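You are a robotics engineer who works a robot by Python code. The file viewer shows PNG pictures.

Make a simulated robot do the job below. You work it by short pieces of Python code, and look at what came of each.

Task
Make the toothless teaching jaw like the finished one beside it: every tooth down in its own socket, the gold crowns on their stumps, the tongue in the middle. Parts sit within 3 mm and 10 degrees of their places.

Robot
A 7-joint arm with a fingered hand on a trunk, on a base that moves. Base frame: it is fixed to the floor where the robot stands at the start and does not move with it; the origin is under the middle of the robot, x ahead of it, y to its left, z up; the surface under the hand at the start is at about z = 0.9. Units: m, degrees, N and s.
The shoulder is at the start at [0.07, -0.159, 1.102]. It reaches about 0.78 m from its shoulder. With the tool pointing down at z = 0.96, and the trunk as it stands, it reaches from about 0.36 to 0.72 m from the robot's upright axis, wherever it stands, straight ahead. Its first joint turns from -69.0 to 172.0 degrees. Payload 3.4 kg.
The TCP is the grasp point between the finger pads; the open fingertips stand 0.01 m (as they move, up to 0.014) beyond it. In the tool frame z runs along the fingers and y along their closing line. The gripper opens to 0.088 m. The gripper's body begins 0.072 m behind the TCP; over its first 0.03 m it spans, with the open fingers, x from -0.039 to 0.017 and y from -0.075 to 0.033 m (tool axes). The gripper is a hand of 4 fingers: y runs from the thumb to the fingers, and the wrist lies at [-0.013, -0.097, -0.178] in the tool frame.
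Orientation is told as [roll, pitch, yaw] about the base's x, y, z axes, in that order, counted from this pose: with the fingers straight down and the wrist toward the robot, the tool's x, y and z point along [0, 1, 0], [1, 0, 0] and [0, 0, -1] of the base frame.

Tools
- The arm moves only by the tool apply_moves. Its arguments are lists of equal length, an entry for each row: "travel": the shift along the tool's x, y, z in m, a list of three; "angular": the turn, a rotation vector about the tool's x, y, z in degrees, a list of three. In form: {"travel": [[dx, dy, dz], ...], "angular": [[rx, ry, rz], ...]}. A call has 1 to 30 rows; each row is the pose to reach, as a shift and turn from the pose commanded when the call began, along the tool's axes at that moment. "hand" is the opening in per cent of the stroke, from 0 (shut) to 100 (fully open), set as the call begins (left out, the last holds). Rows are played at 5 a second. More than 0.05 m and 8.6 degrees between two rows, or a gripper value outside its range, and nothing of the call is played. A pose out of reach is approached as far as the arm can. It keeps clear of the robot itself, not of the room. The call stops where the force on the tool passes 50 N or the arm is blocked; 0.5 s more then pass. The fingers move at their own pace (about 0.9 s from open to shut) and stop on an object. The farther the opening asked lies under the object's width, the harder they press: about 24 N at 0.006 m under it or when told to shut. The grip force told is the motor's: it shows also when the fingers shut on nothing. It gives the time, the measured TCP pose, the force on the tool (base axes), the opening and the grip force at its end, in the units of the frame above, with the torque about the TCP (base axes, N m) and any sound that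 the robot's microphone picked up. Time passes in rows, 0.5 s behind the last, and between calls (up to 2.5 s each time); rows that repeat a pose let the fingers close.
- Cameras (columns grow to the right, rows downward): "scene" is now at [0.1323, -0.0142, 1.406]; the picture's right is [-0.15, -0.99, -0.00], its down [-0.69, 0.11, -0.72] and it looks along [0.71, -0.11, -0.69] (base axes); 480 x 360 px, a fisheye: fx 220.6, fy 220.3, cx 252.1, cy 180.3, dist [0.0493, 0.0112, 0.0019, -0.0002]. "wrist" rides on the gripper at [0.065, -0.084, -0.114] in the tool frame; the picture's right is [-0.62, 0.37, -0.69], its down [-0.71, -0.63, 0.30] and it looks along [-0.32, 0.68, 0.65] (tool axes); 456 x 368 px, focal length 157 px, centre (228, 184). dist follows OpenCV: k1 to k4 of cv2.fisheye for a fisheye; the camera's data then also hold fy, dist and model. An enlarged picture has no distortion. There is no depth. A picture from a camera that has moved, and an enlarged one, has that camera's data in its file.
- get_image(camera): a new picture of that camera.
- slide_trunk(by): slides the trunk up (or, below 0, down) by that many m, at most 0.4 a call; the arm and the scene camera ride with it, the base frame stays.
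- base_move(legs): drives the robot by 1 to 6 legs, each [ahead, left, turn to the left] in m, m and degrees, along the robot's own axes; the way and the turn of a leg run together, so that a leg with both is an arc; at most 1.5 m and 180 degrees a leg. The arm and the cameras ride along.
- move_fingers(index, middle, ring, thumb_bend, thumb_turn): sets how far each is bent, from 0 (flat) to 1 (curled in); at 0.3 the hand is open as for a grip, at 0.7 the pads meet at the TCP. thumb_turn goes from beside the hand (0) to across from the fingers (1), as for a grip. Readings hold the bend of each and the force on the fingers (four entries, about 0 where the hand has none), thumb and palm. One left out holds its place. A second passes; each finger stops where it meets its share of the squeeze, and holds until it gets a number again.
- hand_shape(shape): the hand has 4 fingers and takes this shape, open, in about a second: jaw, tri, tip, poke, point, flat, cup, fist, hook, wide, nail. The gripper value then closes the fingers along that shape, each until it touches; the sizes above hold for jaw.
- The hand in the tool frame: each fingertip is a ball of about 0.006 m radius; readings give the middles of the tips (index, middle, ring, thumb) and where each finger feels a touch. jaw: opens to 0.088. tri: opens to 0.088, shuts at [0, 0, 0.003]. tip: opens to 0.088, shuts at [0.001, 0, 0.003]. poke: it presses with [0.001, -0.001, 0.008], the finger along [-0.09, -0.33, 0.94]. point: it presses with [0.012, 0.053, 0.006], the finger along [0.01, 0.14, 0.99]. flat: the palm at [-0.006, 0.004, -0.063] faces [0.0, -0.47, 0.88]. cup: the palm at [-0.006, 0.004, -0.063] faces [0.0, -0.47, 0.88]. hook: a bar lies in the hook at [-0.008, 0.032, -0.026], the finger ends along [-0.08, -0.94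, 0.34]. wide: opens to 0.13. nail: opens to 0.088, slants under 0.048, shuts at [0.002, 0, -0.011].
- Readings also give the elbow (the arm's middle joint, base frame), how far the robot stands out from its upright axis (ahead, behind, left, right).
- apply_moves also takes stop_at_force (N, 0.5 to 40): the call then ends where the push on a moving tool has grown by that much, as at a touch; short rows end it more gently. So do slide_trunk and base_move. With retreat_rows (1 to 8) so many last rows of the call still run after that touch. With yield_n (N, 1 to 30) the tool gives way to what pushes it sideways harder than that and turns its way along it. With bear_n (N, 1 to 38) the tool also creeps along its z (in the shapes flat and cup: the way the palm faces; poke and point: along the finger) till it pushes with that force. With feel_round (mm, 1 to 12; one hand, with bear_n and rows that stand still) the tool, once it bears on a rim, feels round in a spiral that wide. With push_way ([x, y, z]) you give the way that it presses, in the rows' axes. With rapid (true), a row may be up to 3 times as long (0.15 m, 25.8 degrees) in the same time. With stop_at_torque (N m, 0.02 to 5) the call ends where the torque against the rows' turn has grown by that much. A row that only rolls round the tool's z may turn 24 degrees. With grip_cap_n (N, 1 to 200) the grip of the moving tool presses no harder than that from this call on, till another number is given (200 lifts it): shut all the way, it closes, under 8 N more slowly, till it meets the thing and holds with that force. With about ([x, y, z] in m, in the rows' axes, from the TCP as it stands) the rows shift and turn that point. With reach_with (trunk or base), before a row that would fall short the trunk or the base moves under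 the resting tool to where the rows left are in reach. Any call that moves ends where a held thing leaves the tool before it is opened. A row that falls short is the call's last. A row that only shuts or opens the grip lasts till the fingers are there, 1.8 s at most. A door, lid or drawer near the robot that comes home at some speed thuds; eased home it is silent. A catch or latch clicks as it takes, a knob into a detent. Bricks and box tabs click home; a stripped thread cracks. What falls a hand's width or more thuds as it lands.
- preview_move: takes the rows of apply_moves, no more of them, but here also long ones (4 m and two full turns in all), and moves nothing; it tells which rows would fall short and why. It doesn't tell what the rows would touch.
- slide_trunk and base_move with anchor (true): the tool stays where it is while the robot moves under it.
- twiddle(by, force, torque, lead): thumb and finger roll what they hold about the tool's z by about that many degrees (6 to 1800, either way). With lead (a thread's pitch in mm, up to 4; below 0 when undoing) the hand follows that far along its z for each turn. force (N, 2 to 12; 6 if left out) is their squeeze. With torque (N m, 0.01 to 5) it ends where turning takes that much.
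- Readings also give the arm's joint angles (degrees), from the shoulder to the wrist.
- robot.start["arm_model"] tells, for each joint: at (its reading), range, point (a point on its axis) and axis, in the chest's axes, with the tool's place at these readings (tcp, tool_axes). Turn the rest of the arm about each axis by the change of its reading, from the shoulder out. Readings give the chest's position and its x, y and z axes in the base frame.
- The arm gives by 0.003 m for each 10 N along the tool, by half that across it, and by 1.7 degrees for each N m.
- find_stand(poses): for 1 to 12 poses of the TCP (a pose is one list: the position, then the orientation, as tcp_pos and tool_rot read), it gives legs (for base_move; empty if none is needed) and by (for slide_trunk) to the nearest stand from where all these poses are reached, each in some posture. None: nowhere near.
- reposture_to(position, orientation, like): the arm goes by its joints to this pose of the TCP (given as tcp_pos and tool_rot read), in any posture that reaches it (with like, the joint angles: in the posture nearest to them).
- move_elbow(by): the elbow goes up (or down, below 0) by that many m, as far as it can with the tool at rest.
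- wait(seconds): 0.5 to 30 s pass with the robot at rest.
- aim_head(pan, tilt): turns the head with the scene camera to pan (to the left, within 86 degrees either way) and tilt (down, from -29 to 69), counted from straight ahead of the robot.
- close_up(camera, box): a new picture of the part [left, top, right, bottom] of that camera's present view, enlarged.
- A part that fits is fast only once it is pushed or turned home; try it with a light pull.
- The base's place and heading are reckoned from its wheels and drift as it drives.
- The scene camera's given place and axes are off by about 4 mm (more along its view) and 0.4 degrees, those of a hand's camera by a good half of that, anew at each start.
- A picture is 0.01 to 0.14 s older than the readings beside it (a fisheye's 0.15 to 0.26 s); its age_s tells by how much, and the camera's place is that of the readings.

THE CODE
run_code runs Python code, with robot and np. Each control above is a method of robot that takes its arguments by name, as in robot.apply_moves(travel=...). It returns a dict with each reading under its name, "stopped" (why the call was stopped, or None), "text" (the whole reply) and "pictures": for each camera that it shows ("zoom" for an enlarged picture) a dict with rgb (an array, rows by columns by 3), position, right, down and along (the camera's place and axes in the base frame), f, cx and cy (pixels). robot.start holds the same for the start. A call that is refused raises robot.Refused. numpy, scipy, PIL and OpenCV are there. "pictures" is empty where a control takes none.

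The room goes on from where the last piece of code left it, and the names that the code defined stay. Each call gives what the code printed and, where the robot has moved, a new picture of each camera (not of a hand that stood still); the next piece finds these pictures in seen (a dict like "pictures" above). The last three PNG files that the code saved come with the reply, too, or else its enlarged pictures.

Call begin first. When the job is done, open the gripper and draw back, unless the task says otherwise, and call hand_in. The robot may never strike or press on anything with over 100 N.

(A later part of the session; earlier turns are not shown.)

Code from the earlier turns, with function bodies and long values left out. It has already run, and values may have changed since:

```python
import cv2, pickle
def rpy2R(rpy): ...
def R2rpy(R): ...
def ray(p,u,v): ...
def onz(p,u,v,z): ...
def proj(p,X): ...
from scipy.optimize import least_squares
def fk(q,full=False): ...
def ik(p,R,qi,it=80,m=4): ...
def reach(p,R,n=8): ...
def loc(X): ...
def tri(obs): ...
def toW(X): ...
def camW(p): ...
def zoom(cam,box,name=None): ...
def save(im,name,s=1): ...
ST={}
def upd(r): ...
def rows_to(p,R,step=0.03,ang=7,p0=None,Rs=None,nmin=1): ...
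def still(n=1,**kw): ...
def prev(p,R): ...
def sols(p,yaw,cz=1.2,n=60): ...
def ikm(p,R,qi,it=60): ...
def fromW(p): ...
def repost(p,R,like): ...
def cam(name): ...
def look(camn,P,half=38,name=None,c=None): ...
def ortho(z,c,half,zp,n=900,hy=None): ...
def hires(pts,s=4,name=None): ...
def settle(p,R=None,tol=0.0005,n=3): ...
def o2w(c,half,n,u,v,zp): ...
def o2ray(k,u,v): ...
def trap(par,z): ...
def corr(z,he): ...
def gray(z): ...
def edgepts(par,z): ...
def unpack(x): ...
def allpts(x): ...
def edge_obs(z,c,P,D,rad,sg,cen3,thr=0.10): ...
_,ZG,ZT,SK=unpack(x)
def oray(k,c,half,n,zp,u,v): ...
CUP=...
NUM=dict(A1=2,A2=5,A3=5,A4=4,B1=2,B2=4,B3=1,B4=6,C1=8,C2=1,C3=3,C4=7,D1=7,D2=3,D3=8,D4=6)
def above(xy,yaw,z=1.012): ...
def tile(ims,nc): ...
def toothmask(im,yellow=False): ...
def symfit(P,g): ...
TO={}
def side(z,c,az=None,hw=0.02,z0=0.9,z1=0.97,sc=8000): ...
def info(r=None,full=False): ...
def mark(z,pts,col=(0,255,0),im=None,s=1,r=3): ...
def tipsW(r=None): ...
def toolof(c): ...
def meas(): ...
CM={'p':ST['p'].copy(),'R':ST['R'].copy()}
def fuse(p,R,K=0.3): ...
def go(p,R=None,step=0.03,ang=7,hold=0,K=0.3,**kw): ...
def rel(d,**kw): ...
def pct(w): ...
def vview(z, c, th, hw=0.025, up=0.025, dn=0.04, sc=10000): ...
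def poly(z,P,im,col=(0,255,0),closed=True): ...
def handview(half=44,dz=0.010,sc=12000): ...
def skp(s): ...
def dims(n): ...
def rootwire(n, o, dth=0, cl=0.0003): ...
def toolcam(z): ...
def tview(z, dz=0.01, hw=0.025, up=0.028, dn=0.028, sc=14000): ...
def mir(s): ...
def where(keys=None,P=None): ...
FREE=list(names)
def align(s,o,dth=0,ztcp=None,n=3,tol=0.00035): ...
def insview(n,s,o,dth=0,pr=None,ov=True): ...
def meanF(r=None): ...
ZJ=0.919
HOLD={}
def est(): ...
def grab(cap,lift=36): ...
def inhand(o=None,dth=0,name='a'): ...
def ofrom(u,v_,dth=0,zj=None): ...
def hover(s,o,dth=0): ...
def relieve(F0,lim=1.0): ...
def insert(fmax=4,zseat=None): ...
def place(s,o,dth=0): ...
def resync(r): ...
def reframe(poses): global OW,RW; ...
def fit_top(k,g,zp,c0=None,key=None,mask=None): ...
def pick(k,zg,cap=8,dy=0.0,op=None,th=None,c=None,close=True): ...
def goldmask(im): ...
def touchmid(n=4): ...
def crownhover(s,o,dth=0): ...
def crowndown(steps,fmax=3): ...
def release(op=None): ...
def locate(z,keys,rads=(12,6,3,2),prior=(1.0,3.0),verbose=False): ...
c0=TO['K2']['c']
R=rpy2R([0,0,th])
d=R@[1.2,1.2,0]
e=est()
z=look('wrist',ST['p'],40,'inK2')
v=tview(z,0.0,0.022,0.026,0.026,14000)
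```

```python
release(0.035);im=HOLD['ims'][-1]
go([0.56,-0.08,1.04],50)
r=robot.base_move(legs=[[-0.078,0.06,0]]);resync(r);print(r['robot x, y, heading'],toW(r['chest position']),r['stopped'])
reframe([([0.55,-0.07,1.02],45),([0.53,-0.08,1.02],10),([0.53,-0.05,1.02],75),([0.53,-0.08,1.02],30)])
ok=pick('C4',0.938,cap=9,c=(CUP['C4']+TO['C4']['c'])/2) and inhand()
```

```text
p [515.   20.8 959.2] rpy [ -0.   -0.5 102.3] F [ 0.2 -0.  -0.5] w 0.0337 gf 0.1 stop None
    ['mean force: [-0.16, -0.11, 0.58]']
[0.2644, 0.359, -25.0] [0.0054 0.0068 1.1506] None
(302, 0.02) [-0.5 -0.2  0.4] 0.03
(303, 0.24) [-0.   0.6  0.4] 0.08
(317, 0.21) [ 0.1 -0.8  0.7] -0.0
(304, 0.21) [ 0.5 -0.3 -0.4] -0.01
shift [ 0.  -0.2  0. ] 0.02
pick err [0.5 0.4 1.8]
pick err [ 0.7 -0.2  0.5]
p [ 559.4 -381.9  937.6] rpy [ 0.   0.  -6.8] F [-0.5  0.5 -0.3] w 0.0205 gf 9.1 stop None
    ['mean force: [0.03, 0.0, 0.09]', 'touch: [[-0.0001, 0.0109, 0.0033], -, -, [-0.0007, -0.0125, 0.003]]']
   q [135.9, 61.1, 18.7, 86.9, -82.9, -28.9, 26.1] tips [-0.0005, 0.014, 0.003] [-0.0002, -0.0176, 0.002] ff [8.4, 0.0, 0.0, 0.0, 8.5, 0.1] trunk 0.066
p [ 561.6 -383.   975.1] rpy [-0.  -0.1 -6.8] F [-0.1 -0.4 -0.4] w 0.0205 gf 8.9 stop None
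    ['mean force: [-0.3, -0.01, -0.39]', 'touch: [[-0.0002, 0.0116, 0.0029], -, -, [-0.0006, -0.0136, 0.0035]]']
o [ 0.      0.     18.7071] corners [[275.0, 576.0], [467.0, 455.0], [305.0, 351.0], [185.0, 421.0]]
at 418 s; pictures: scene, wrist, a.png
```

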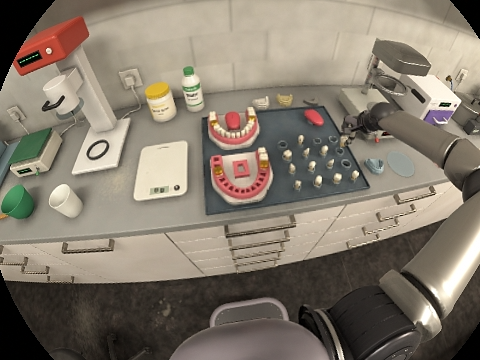

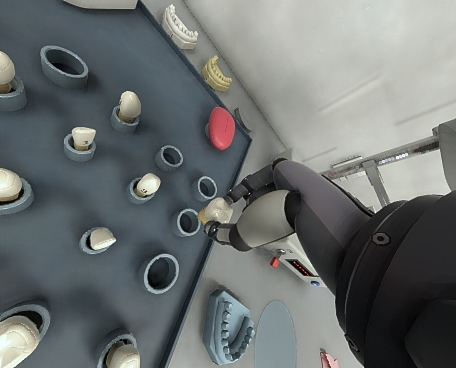

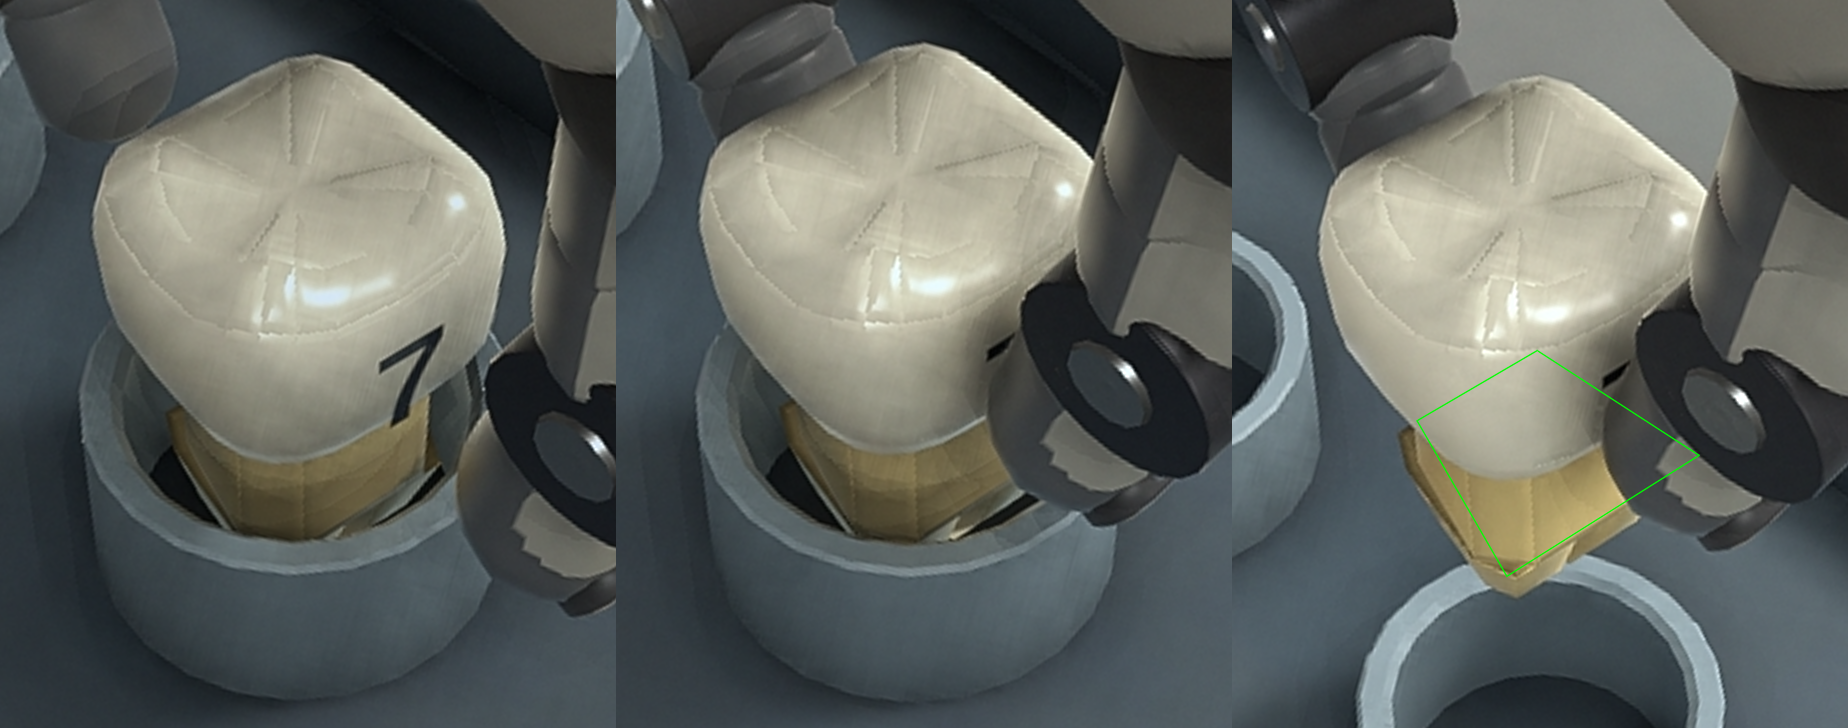

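```python
def hovview():
    z=look('wrist',ST['p']+ST['R']@[0,0,0.009],42);v=tview(z,0.009,0.022,0.026,0.026,14000);HOLD['v']=v;im=v['rgb'].copy()
    pt,Rt,c=where();W=rootwire(HOLD['n'],HOLD['o'],HOLD['dth']);poly(v,W,im);poly(v,(trap(SK[HOLD['s']],ZG)-pt)@Rt,im,(0,255,255))
    print('model corners',proj(v,W).round().tolist());return im
def hover(s,o,dth=0):
    ps,ths=skp(s);R=rpy2R([0,0,ths-dth]);o=np.array(o);zh=0.9494+o[2]+0.0145
    if CM['p'][2]<1.02: go([*CM['p'][:2],1.035])
    xy=(ps-R@o)[:2];go([*xy,1.035],R,ang=5,step=0.025);go([*xy,1.012],R,hold=2,K=0.5)
    if np.linalg.norm(ST['p']-[*xy,1.012])>0.004: print('NOT REACHED');return False
    align(s,o,dth,1.012,n=1,tol=0.001)
    rel([0,0,(zh-1.012)*1e3],step=0.004,hold=2,stop_at_force=2.5)
    if ST['r']['stopped']: info()
    pt,Rt=align(s,o,dth,zh,n=1,tol=0.0006);HOLD.update(s=s,o=o,dth=dth,z=pt[2]);HOLD['ims']=[hovview()];return True
def finish(uv=None,dth=None,o=None):
    dth=HOLD['dth'] if dth is None else dth
    if o is None: o=HOLD['o'] if uv is None else ofrom(*uv,dth)
    o=np.array(o);print('o',(o*1e3).round(1));pt,Rt=align(HOLD['s'],o,dth,0.9494+o[2]+0.0135,n=2,tol=0.0005);HOLD.update(o=o,dth=dth,z=pt[2],ims=[])
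    ok=insert()
    if ok: 
        mid=HOLD['ims'][0];release();HOLD['ims']=[mid,HOLD['ims'][-1]]
    save(cv2.resize(np.hstack(HOLD['ims']),None,fx=0.7,fy=0.7,interpolation=cv2.INTER_AREA),'done');return ok
def fetch(k,s,zg,cap=9,**kw):
    if not pick(k,zg,cap,**kw): return False
    r=ST['r']
    if r['stopped'] or not r.get('touch'): save(np.hstack([HOLD['pre'],HOLD['mid'],insview(0,0,0,ov=False)]),'a');return False
    ok=hover(s,[0.0007,0,HOLD['zg']-ZJ]);save(np.hstack([HOLD['pre'],HOLD['mid']]+(HOLD['ims'] if ok else [])),'a');return ok
hover('L7',ofrom(167,432));save(HOLD['ims'][0],'a')
```

```text
align (102, 0.19) err [1.8  3.55 2.52] yaw -0.2 z 1009.5 rp [-0.   0.4]
  align (96, 0.19) err [ 0.35 -0.09  0.76] yaw -0.2 z 1011.2 rp [-0.   0.4]
  align (55, 0.19) err [ 0.57  1.27 -0.28] yaw -0.4 z 982.9 rp [-0.5  0.1]
  align (56, 0.13) err [-1.04 -0.84 -1.21] yaw 0.2 z 983.8 rp [0.4 0.3]
model corners [[257.0, 583.0], [451.0, 462.0], [289.0, 357.0], [168.0, 427.0]]
at 428 s; pictures: scene, wrist, a.png
```

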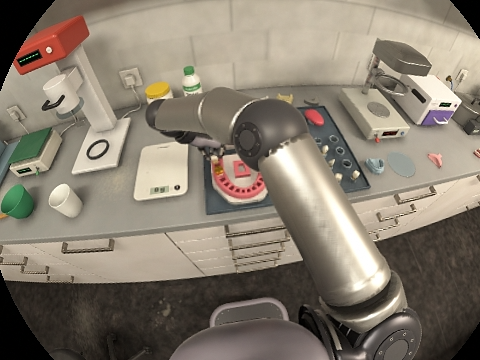

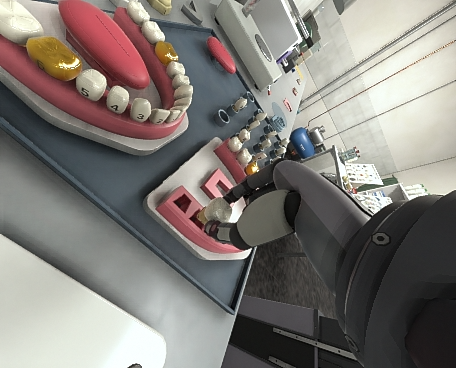

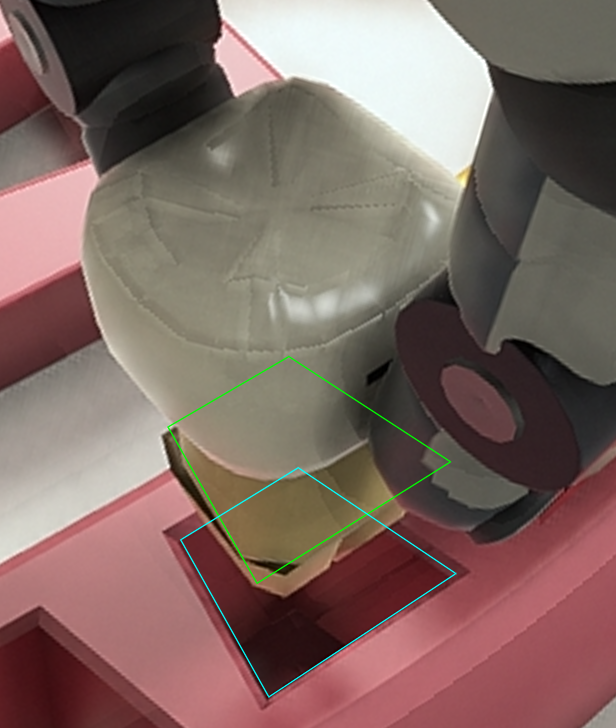

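```python
def locate(z,keys,rads=(12,6,3,2),prior=(0.8,2.0),verbose=False):
    E=[edgepts(SK[k],ZT if k[0]=='T' else ZG) for k in keys];P=np.vstack([e[0] for e in E]);D=np.vstack([e[1] for e in E])
    sg=np.concatenate([np.full(24,0 if k=='TB' else 1) for k in keys]);cen3=np.repeat(P.reshape(-1,24,3).mean(1),24,0);x=np.zeros(6);Hh,Ww=z['rgb'].shape[:2]
    for rad in rads:
        uv,n,ok=edge_obs(z,corr(z,x*1e-3),P,D,rad,sg,cen3,thr=0.07);ok&=(uv[:,0]>3)&(uv[:,1]>3)&(uv[:,0]<Ww-3)&(uv[:,1]<Hh-3)
        ui=np.clip((uv+n*4).astype(int),0,[Ww-1,Hh-1]);uj=np.clip((uv-n*3).astype(int),0,[Ww-1,Hh-1]);col=z['rgb'][ui[:,1],ui[:,0]].astype(float);ci=z['rgb'][uj[:,1],uj[:,0]].astype(float)
        pink=lambda c:(c[:,0]>1.15*c[:,1])&(c[:,2]>0.9*c[:,1])&(c[:,0]>70)
        ok&=np.where(sg>0,pink(col)&(ci[:,2]>ci[:,1]*0.85),pink(ci))
        f=lambda x:np.r_[(((proj(corr(z,x*1e-3),P)-uv)*n).sum(1))[ok],x[:3]/prior[0],x[3:]/prior[1]]
        s=least_squares(f,x,loss='cauchy',f_scale=max(0.6,rad/5));x=s.x
    c=corr(z,x*1e-3);c['fit']=(int(ok.sum()),round(float(np.median(np.abs(s.fun[:-6]))),2));c['x']=x
    if verbose: print('locate',c['fit'],x.round(2))
    return c
def where(keys=None,P=None):
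    c0=cam('wrist');keys=keys or FREE;near=[k for k in keys if k[0]!='T' and np.linalg.norm(SK[k][:2]-ST['p'][:2])<0.045]
    Q=np.vstack([trap(SK[k],ZG) for k in near+['TB']]);uv=proj(c0,Q);lo=np.clip(uv.min(0),0,[456,368]);hi=np.clip(uv.max(0),0,[456,368])
    half=float(np.clip(max((hi[0]-lo[0])/2,(hi[1]-lo[1])/2*456/368)+6,55,110));m=(lo+hi)/2
    zw=look('wrist',c0['position']+ray(c0,*m),half,c=c0);c=locate(zw,keys,rads=tuple(int(np.ceil(r*max(1,80/half))) for r in(10,6,3,2)));pt,Rt=toolof(c);return pt,Rt,c
if finish((162,435)): fetch('C1','L8',0.938)
```

```text
o [ 1.8  0.3 18.7]
  align (61, 0.3) err [-1.64 -1.06 -2.62] yaw 0.1 z 984.2 rp [0.4 0.3]
  align (61, 0.35) err [-0.04  0.89  0.23] yaw 0.1 z 981.4 rp [-0.2  0.1]
  align (62, 0.38) err [-0.2   0.28  1.16] yaw 0.1 z 980.5 rp [-0.2  0.1]
  ins z-seat 14.1 F [ 0.1 -0.1 -0.5] w 0.0191 (55, 0.27) None
  ins z-seat 9.1 F [ 0.1 -1.2  0.6] w 0.0194 (54, 0.22) None
   eased [ 0.  -0.4] F [-0.1 -0.   0. ]
  ins z-seat 4.9 F [0.1 0.6 0. ] w 0.0195 (53, 0.24) None
  ins z-seat 0.6 F [-0.8  0.5  0.1] w 0.0195 (53, 0.26) None
p [541.2  24.6 957.2] rpy [  0.2  -0.2 -88.3] F [ 0.5 -1.1 -0.6] w 0.0307 gf 0.1 stop None
    ['mean force: [-0.31, 0.15, -0.02]']
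pick err [-0.6  0.4 -0.7]
p [ 560.1 -197.6  939.2] rpy [  0.   -0.1 -61.6] F [ 0.8 -0.5 -0.3] w 0.017 gf 9.1 stop None
    ['mean force: [0.01, 0.01, 0.11]', 'touch: [[0.0003, 0.01, 0.0035], -, -, [0.0, -0.0126, 0.0031]]']
   q [128.6, 18.0, 23.4, 94.0, -86.0, -59.6, 122.1] tips [0.0009, 0.0141, 0.0041] [-0.0001, -0.016, 0.0017] ff [8.4, 0.0, 0.1, 0.0, 8.3, 0.0] trunk 0.066
p [ 559.3 -196.9  974.6] rpy [  0.   -0.1 -61.6] F [-0.9  0.3 -0.6] w 0.017 gf 9.0 stop None
    ['mean force: [-0.23, -0.1, 0.14]', 'touch: [[-0.0005, 0.0099, 0.0042], -, -, [-0.0004, -0.0122, 0.0041]]']
  align (56, 0.23) err [ 1.35  0.96 -1.95] yaw -0.6 z 1013.9 rp [0.3 0.5]
  align (51, 0.25) err [0.64 1.26 2.33] yaw 0.1 z 1009.7 rp [-0.4  0.1]
  align (41, 0.3) err [1.16 2.47 2.72] yaw 0.2 z 980.6 rp [-0.4  0.1]
  align (44, 0.27) err [0.85 0.17 0.08] yaw 0.2 z 983.3 rp [-0.4  0. ]
model corners [[274.0, 577.0], [446.0, 468.0], [296.0, 368.0], [187.0, 431.0]]
at 463 s; pictures: scene, wrist, done.png, a.png
```

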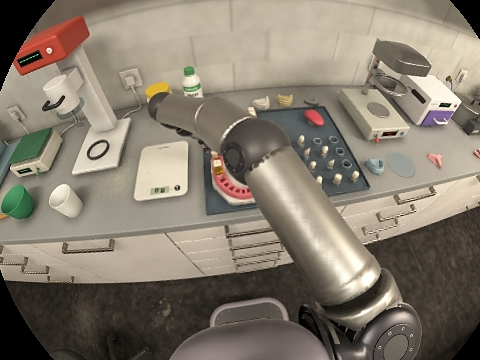

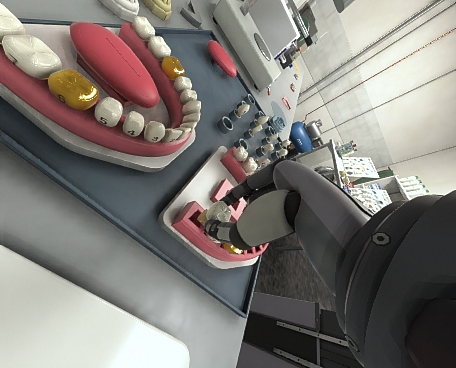

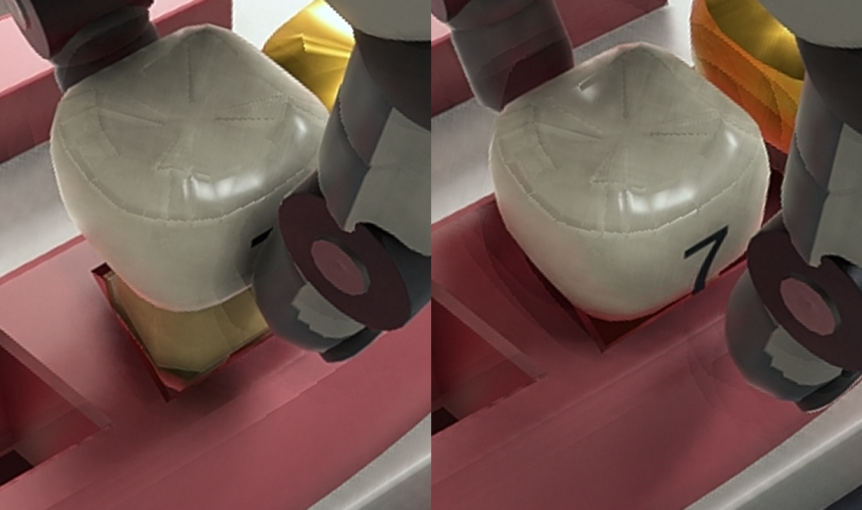

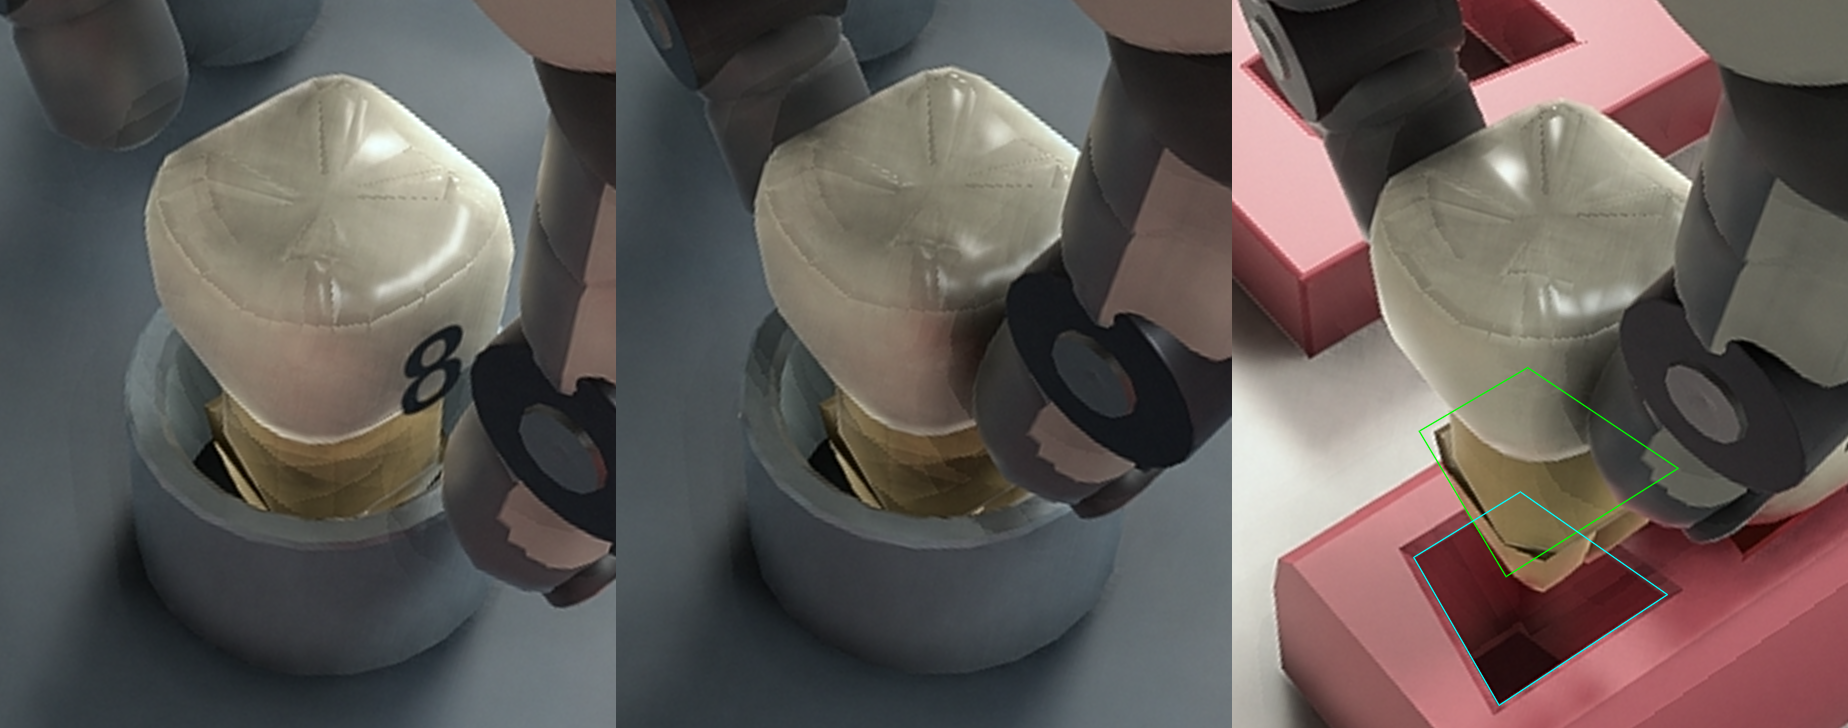

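```python
def insert(fmax=4,zseat=None):
    o=HOLD['o'];zseat=0.939+o[2] if zseat is None else zseat;F0=np.zeros(3);z=HOLD['z']
    for i,zt in enumerate((zseat+0.0125,zseat+0.007,zseat+0.002,zseat-0.001,zseat-0.0025,zseat-0.004)):
        rel([0,0,(zt-z)*1e3],step=0.0015,hold=4,stop_at_force=fmax);r=ST['r'];F=meanF()
        pt,Rt,c=where();z=zt if not r['stopped'] else pt[2]
        print('  ins z-seat %.1f'%((pt[2]-zseat)*1e3),'F',F.round(1),'w',r['grip_width'],c['fit'],(r['stopped'] or '')[:60])
        if i==1: HOLD['ims'].append(insview(0,0,0,ov=False))
        if r['stopped'] or F[2]>3.5 or (i>=3 and F[2]>1.2): break
        if zt>zseat: relieve(F0)
    HOLD['ims'].append(insview(0,0,0,ov=False));HOLD['left']=pt[2]-zseat
    return HOLD['left']<0.0025
if finish((202,432)):
    go([0.55,-0.03,1.035],-50);go([0.54,-0.15,1.035],10);info(full=True)
    fetch('A3','R5',0.939)
```

```text
o [-0.5 -0.4 19.4]
  align (44, 0.26) err [ 2.04 -0.23 -0.91] yaw 0.2 z 983.2 rp [-0.4  0. ]
  align (48, 0.21) err [-1.65 -1.73 -3.29] yaw -0.3 z 985.6 rp [0.2 0.7]
  align (47, 0.32) err [-1.1  -1.54 -3.25] yaw 0.1 z 985.6 rp [0.5 1.2]
  ins z-seat 9.4 F [-0.  -1.2  0.6] w 0.0166 (19, 0.26) 
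  ins z-seat 3.5 F [ 0.3 -1.9  0.1] w 0.0165 (27, 0.29) 
   eased [ 0.1 -0.6] F [-0.3 -1.2  0.2]
  ins z-seat -0.3 F [-0.1 -0.1 -0.1] w 0.0165 (28, 0.19) 
  ins z-seat -1.8 F [-0.6 -0.8  3.4] w 0.0164 (25, 0.18) 
p [569.2  22.3 951.6] rpy [ -0.1   0.  -90.6] F [ 0.3  0.3 -0.3] w 0.0314 gf 0.0 stop None
    ['mean force: [-0.1, -0.2, 1.01]']
p [ 539.  -150.5 1035.3] rpy [ 0.1 -0.2  9.9] F [ 0.1 -0.6 -0.1] w 0.0315 gf 0.0 stop None
   q [145.3, 43.7, 30.4, 109.4, -86.5, -37.1, 47.4] tips [0.0003, 0.0228, 0.0029] [0.0, -0.0234, 0.0031] ff [0.0, 0.0, 0.1, 0.0, 0.1, 0.0] trunk 0.066
pick err [0.1 1.1 1.9]
pick err [ 0.3 -1.  -1.1]
p [ 447.5 -318.6  940.2] rpy [ 0.  -0.1 62.1] F [0.2 0.4 0.2] w 0.0139 gf 8.9 stop None
    ['mean force: [0.2, -0.14, -0.02]', 'touch: [[0.0001, 0.0101, 0.004], -, -, [-0.0002, -0.0109, 0.0035]]']
   q [140.6, 82.1, 28.5, 94.6, -50.5, -59.2, -66.6] tips [0.0005, 0.013, 0.0041] [-0.0001, -0.0151, 0.0026] ff [8.5, 0.1, 0.0, 0.0, 8.5, 0.0] trunk 0.066
p [ 447.7 -318.3  975.8] rpy [-0.1 -0.1 62.1] F [0.2 0.8 0.4] w 0.0136 gf 9.2 stop None
    ['mean force: [0.06, 0.25, -0.33]', 'touch: [[0.0006, 0.0096, 0.0037], -, -, [0.0009, -0.0099, 0.0033]]']
  align (186, 0.2) err [ 1.26 -1.58  0.11] yaw -0.2 z 1011.9 rp [ 0. -0.]
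  align (191, 0.09) err [-0.8   0.59  0.16] yaw 0.2 z 1011.8 rp [ 0.1 -0.1]
  align (156, 0.19) err [-1.31  1.21 -0.03] yaw 0.3 z 984.6 rp [ 0.1 -0. ]
  align (153, 0.2) err [ 0.31 -0.8  -0.18] yaw 0.2 z 984.7 rp [ 0.1 -0.1]
model corners [[284.0, 572.0], [427.0, 482.0], [291.0, 388.0], [202.0, 440.0]]
at 502 s; pictures: scene, wrist, done.png, a.png
```

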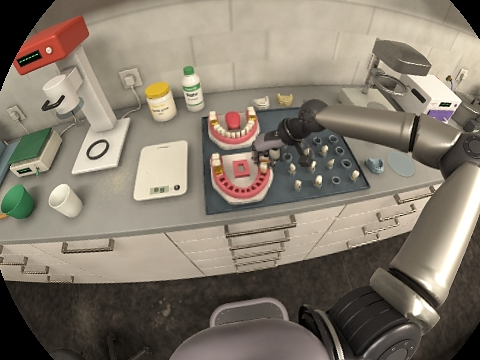

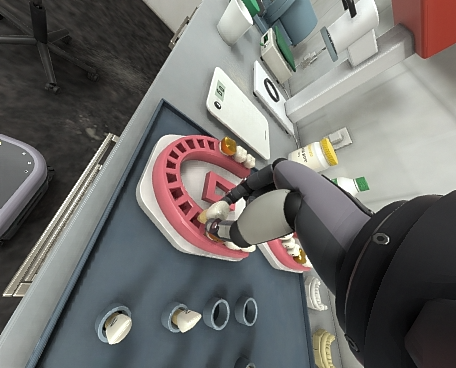

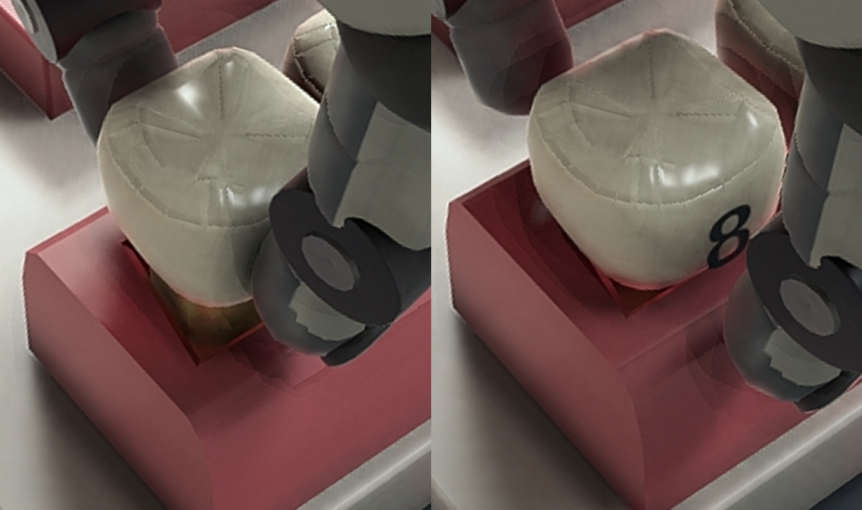

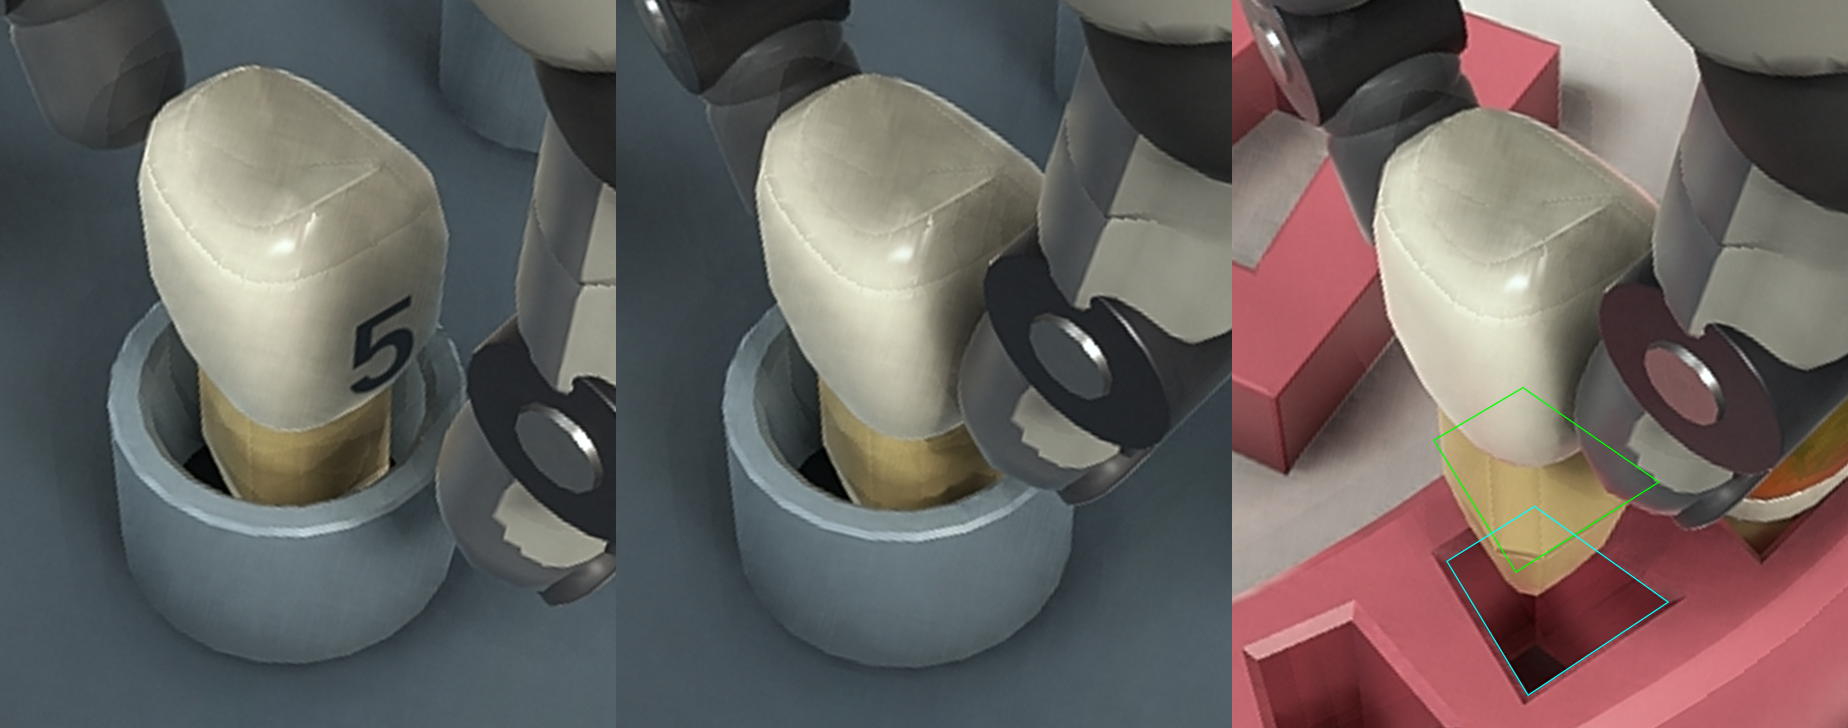

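```python
def hovview():
    z=look('wrist',ST['p']+ST['R']@[0,0,0.009],42);v=tview(z,0.009,0.022,0.026,0.026,14000);HOLD['v']=v;im=v['rgb'].copy()
    pt,Rt,c=where();o=np.array(HOLD['o']);W=rootwire(HOLD['n'],o,HOLD['dth']);poly(v,W,im);B=(W-o)*0.45+o+[0,0,0.010];poly(v,B,im,(255,0,255));poly(v,(trap(SK[HOLD['s']],ZG)-pt)@Rt,im,(0,255,255))
    print('model corners',proj(v,W).round().tolist(),'tip',proj(v,B[0]).round());return im
def oshift(du,dv):
    v=HOLD['v'];o=np.array(HOLD['o']);u=proj(v,o);return onz(v,u[0]+du,u[1]+dv,o[2])
im0=hovview()
if finish(o=oshift(3,0)): fetch('A4','R4',0.939)
save(im0[300:,100:500],'b')
```

```text
model corners [[284.0, 572.0], [427.0, 482.0], [291.0, 388.0], [202.0, 440.0]] tip [294. 592.]
o [ 0.5 -0.1 20.7]
  align (153, 0.19) err [ 0.2  -0.6  -1.19] yaw 0.2 z 984.7 rp [ 0.1 -0.1]
  align (149, 0.2) err [-0.44  0.33  0.29] yaw -0.3 z 983.3 rp [0.1 0.3]
  align (149, 0.21) err [-0.17  0.37  0.21] yaw -0.3 z 983.3 rp [0.1 0.3]
  ins z-seat 13.1 F [ 0.3  0.1 -0.2] w 0.0136 (135, 0.23) 
  ins z-seat 7.2 F [1.2 0.7 0.8] w 0.0136 (130, 0.23) 
   eased [0.4 0.2] F [ 0.6  0.8 -0.2]
  ins z-seat 3.3 F [1.3 0.4 0.4] w 0.0136 (124, 0.21) 
   eased [0.4 0.1] F [1.1 0.6 0.4]
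  ins z-seat 0.4 F [ 0.8 -0.3  0.6] w 0.0136 (122, 0.24) 
  ins z-seat -1.3 F [ 1.2 -0.9  0.9] w 0.0136 (120, 0.23) 
  ins z-seat -2.2 F [ 1.  -1.2  2.1] w 0.014 (121, 0.23) 
p [ 489.9 -102.4  956.6] rpy [ 0.   0.5 66.7] F [0.5 0.  0.4] w 0.0277 gf 0.0 stop None
    ['mean force: [0.35, 0.08, 0.3]']
pick err [ 0.2 -0.3 -0.2]
p [ 447.9 -382.1  938.7] rpy [ 0.5  0.1 23.5] F [-0.5 -0.4  0.1] w 0.0166 gf 9.0 stop None
    ['mean force: [0.04, 0.06, 0.04]', 'touch: [[0.0012, 0.0094, 0.0026], -, -, [0.0019, -0.0077, 0.0034]]']
   q [145.4, 100.9, 36.2, 101.2, -85.2, -58.3, -22.2] tips [-0.0005, 0.0144, 0.003] [0.0002, -0.0121, 0.002] ff [7.3, 0.1, 0.0, 0.0, 7.3, 0.1] trunk 0.066
p [ 448.4 -382.3  974.9] rpy [ 0.5  0.1 23.5] F [-0.1  0.3 -0.3] w 0.0166 gf 8.8 stop None
    ['mean force: [-0.1, -0.16, -0.2]', 'touch: [[0.0006, 0.01, 0.003], -, -, [0.0005, -0.0083, 0.0029]]']
  align (202, 0.18) err [-2.08  0.15 -1.3 ] yaw 0.0 z 1013.3 rp [ 0.5 -0.1]
  align (193, 0.18) err [-0.84 -0.28 -0.46] yaw 0.0 z 1012.5 rp [ 0.5 -0. ]
  align (169, 0.17) err [-0.41 -1.43 -0.41] yaw -0.0 z 984.4 rp [0.6 0. ]
  align (167, 0.2) err [-0.51 -0.1  -0.39] yaw 0.1 z 984.4 rp [0.6 0.1]
model corners [[285.0, 553.0], [411.0, 475.0], [294.0, 393.0], [214.0, 440.0]] tip [294. 582.]
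at 541 s; pictures: scene, wrist, done.png, a.png, b.png
```

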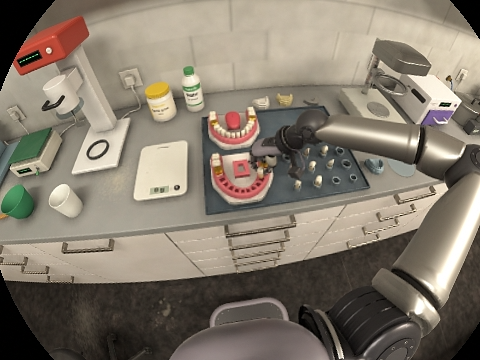

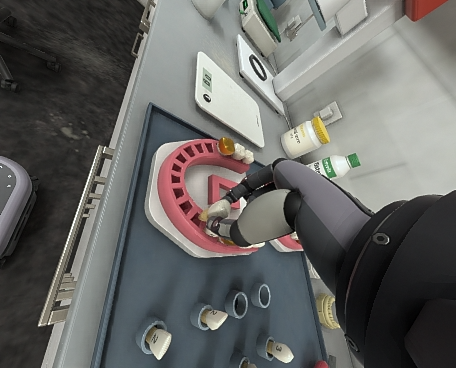

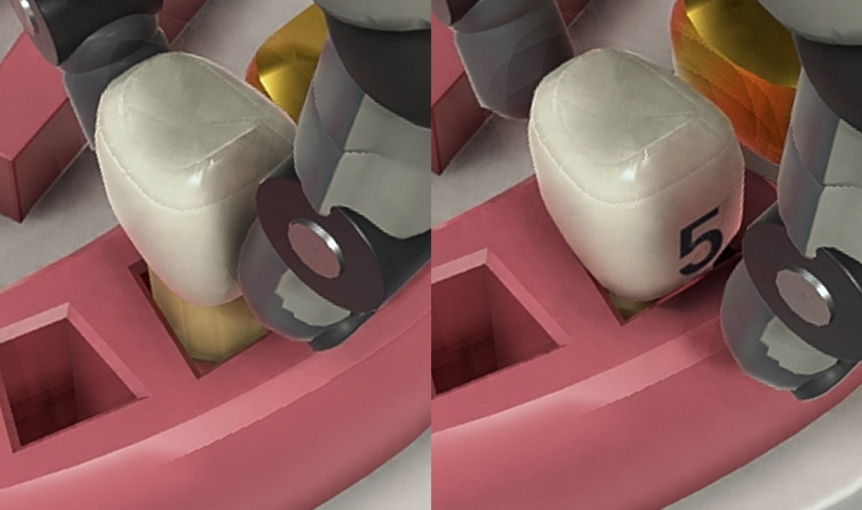

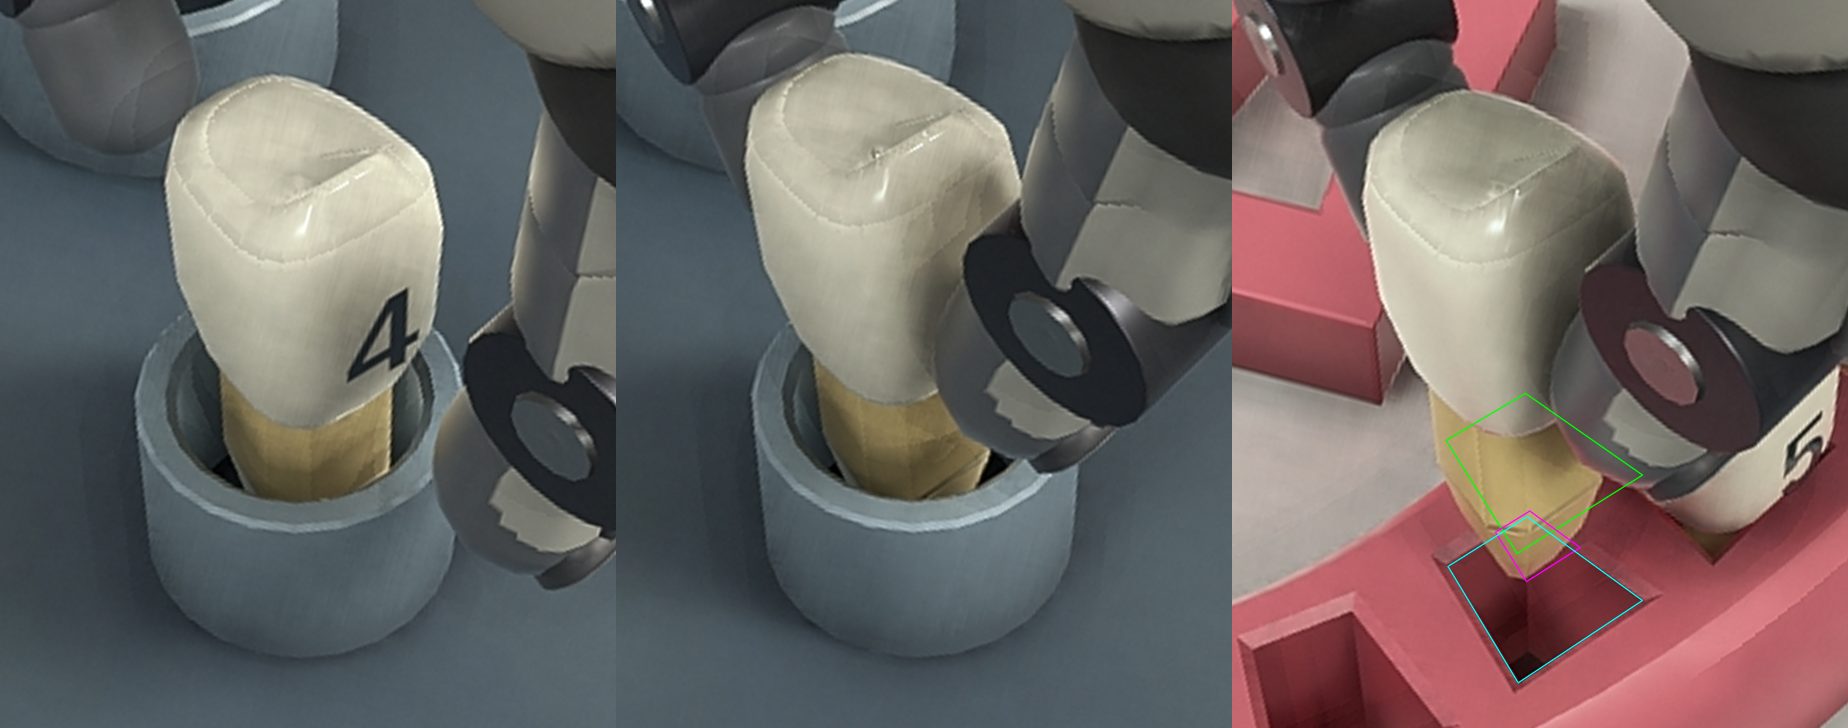

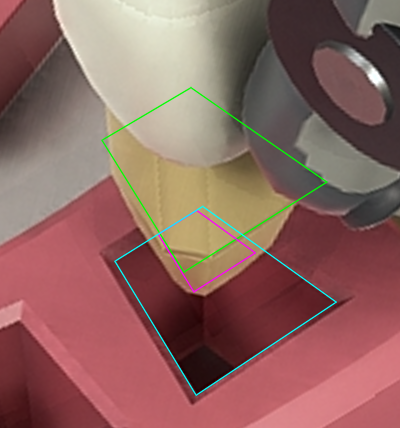

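```python
if finish(o=oshift(-11,-7)): fetch('C3','R3',0.9385)
```

```text
o [ 0.9  1.  20.1]
  align (167, 0.21) err [-0.88 -1.1  -1.4 ] yaw 0.1 z 984.4 rp [0.6 0.1]
  align (166, 0.22) err [-0.25 -0.24 -0.25] yaw 0.1 z 983.2 rp [0.5 0.1]
  ins z-seat 12.4 F [ 0.7 -0.1  0.2] w 0.017 (136, 0.22) 
  ins z-seat 7.8 F [1.2 0.2 1.4] w 0.017 (139, 0.21) 
   eased [0.4 0.1] F [1.7 0.4 1.4]
  ins z-seat 2.5 F [1.8 0.6 0.3] w 0.017 (136, 0.23) 
   eased [0.6 0.2] F [ 0.9 -0.4  0.7]
  ins z-seat -0.1 F [ 1.5 -0.3  1.7] w 0.017 (135, 0.22) 
p [472.8 -95.5 958.3] rpy [ 0.4  0.1 55.8] F [ 0.5 -0.1  0.1] w 0.0281 gf 0.1 stop None
    ['mean force: [0.55, -0.01, 0.05]']
pick err [-1.8  0.7  1.2]
pick err [-0.2 -0.6  2.6]
p [ 560.  -320.9  936.3] rpy [-0.   0.2  4.6] F [ 0.5 -1.2  0.2] w 0.0154 gf 8.4 stop None
    ['mean force: [-0.02, 0.1, -0.03]', 'touch: [[0.0006, 0.0087, 0.002], -, -, [0.0012, -0.0088, 0.001]]']
   q [130.8, 62.9, 29.2, 92.7, -86.6, -31.5, 21.9] tips [0.0006, 0.0116, 0.0022] [-0.0002, -0.0131, 0.0016] ff [7.7, 0.0, 0.1, 0.0, 7.6, 0.1] trunk 0.066
p [ 558.  -320.9  975.7] rpy [-0.   0.2  4.6] F [ 0.3  0.4 -0.2] w 0.0155 gf 9.3 stop None
    ['mean force: [0.12, 0.29, 0.05]', 'touch: [[0.0005, 0.0088, 0.0017], -, -, [0.0, -0.0084, 0.0011]]']
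  align (196, 0.21) err [-1.87 -1.27  0.03] yaw 0.2 z 1012.0 rp [ 0.2 -0.3]
  align (195, 0.23) err [-0.81  0.4  -0.16] yaw -0.2 z 1012.2 rp [ 0.2 -0.2]
  align (170, 0.23) err [-0.97  0.07  0.04] yaw -0.2 z 981.8 rp [ 0.3 -0.1]
  align (170, 0.23) err [ 0.46 -0.27 -0.14] yaw -0.2 z 982.0 rp [ 0.3 -0.1]
model corners [[284.0, 541.0], [417.0, 458.0], [292.0, 372.0], [209.0, 421.0]] tip [294. 568.]
at 577 s; pictures: scene, wrist, done.png, a.png
```

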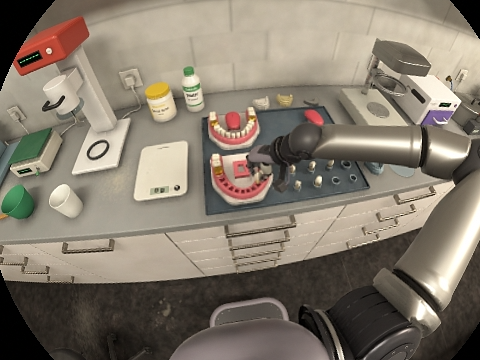

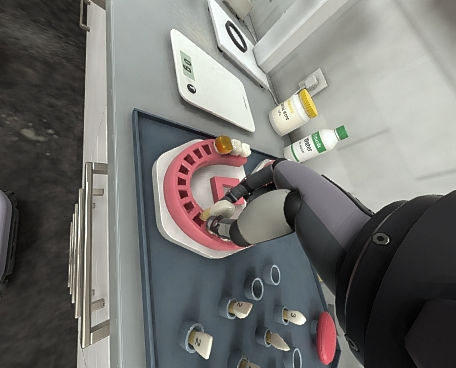

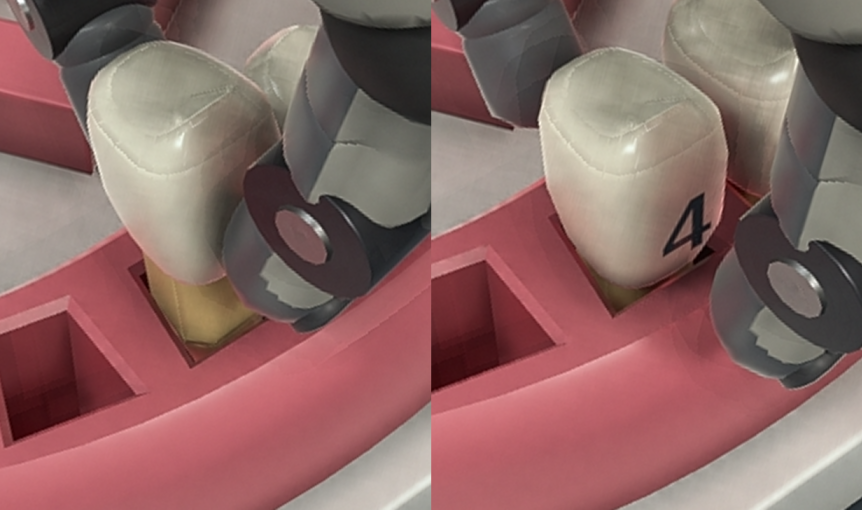

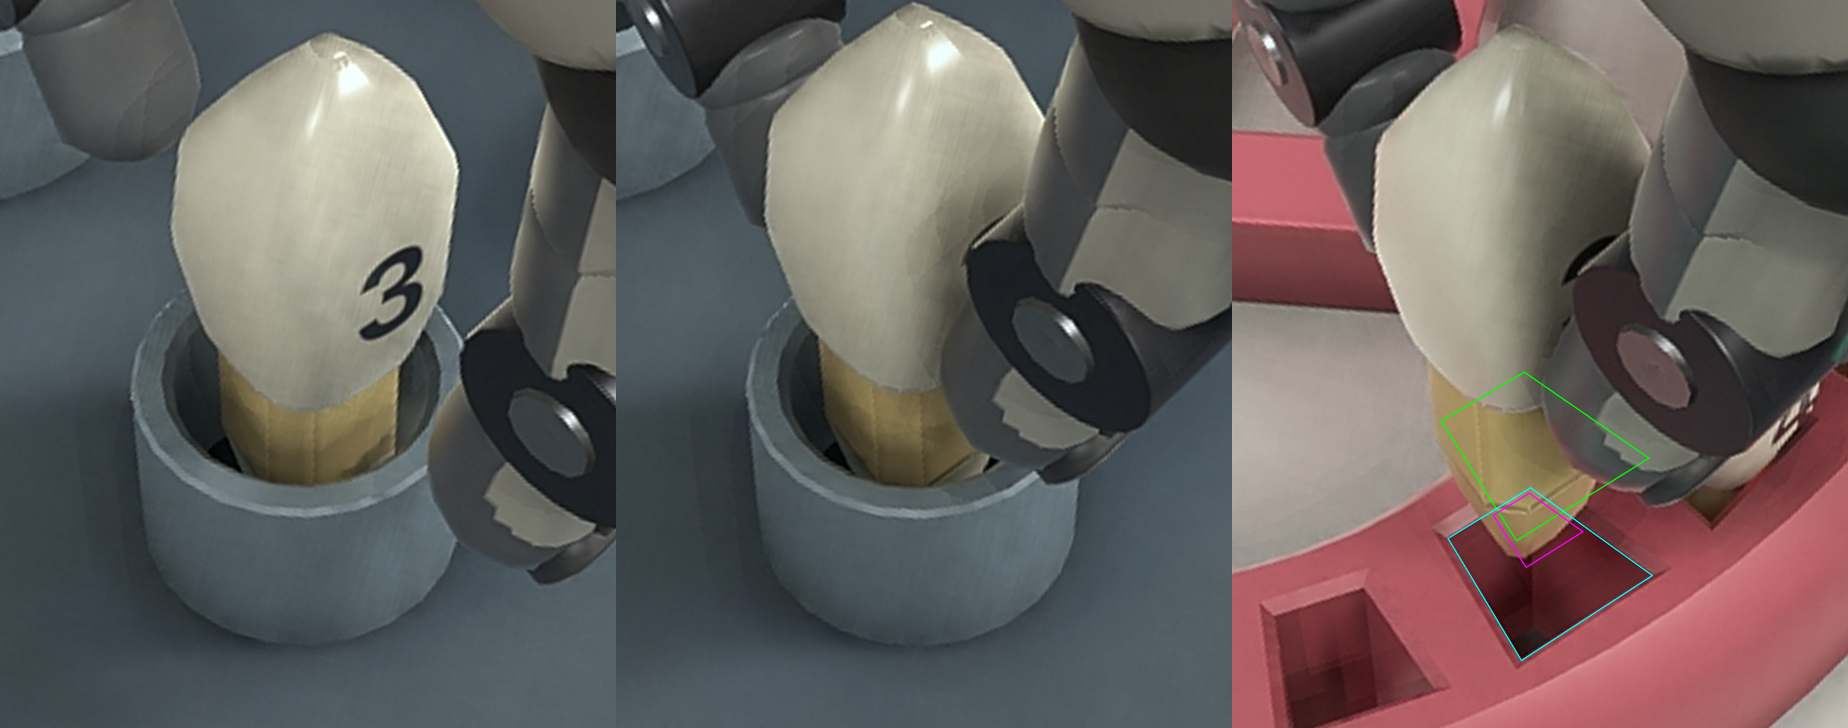

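```python
def oshift(du,dv,zj=None):
    v=HOLD['v'];o=np.array(HOLD['o']);u=proj(v,o);return onz(v,u[0]+du,u[1]+dv,o[2] if zj is None else zj)
def pick(k,zg,cap=8,dy=0.0,op=None,th=None,c=None,close=True):
    th=TO[k]['th'] if th is None else th;c=CUP[k] if c is None else c;R=rpy2R([0,0,th])
    tgt=np.array([*c,zg])+R@[-0.0003,dy-0.0005,0]
    op=op or (TO[k]['d']+0.014)
    if CM['p'][2]<1.015: go([*CM['p'][:2],1.02])
    go([*tgt[:2],1.02],R,hand=pct(op),ang=6);go([*tgt[:2],0.978],R,hold=2,K=0.5)
    if np.linalg.norm(ST['p']-[*tgt[:2],0.978])>0.004: print('not reached');return False
    go(tgt+[0,0,0.008],R,step=0.008,hold=3,stop_at_force=4,K=0.5)
    if ST['r']['stopped']: info();return False
    go(tgt,R,step=0.004,hold=3,stop_at_force=4,K=0.0)
    if ST['r']['stopped']: info();return False
    for i in range(4):
        e=tgt-est();print('pick err',(e*1e3).round(1))
        if np.abs(e).max()<0.0008 or i==3: break
        go(CM['p']+e*0.65,K=0,hold=3)
    HOLD.clear();HOLD.update(k=k,n=NUM.get(k),zg=zg-e[2]*0.9,pre=insview(0,0,0,ov=False))
    if close: grab(cap)
    return True
if finish(o=oshift(-11,-14,0.0172)): 
    pick('A1',0.9365,close=False) and save(HOLD['pre'],'a')
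```

```text
o [ 0.9  1.1 17.2]
  align (169, 0.24) err [-0.19 -1.15 -1.89] yaw -0.2 z 982.0 rp [ 0.3 -0.1]
  align (167, 0.23) err [ 0.42 -0.1  -0.4 ] yaw 0.2 z 980.5 rp [0.2 0.1]
  ins z-seat 12.5 F [0.5 0.4 0.6] w 0.016 (141, 0.22) 
  ins z-seat 7.8 F [1.8 0.5 1.2] w 0.0161 (134, 0.22) 
   eased [0.6 0.2] F [1.  0.3 1. ]
  ins z-seat 2.1 F [1.3 0.3 0.4] w 0.0152 (131, 0.22) 
   eased [0.4 0.1] F [0.8 0.2 0.3]
  ins z-seat -0.3 F [ 0.2 -0.5  1.3] w 0.0152 (126, 0.21) 
p [460.  -82.7 955. ] rpy [ 0.   0.2 42.8] F [0.3 0.4 0. ] w 0.0279 gf 0.1 stop None
    ['mean force: [-0.02, -0.18, 0.12]']
pick err [-0.4 -0.6  0.8]
at 600 s; pictures: scene, wrist, done.png, a.png
```

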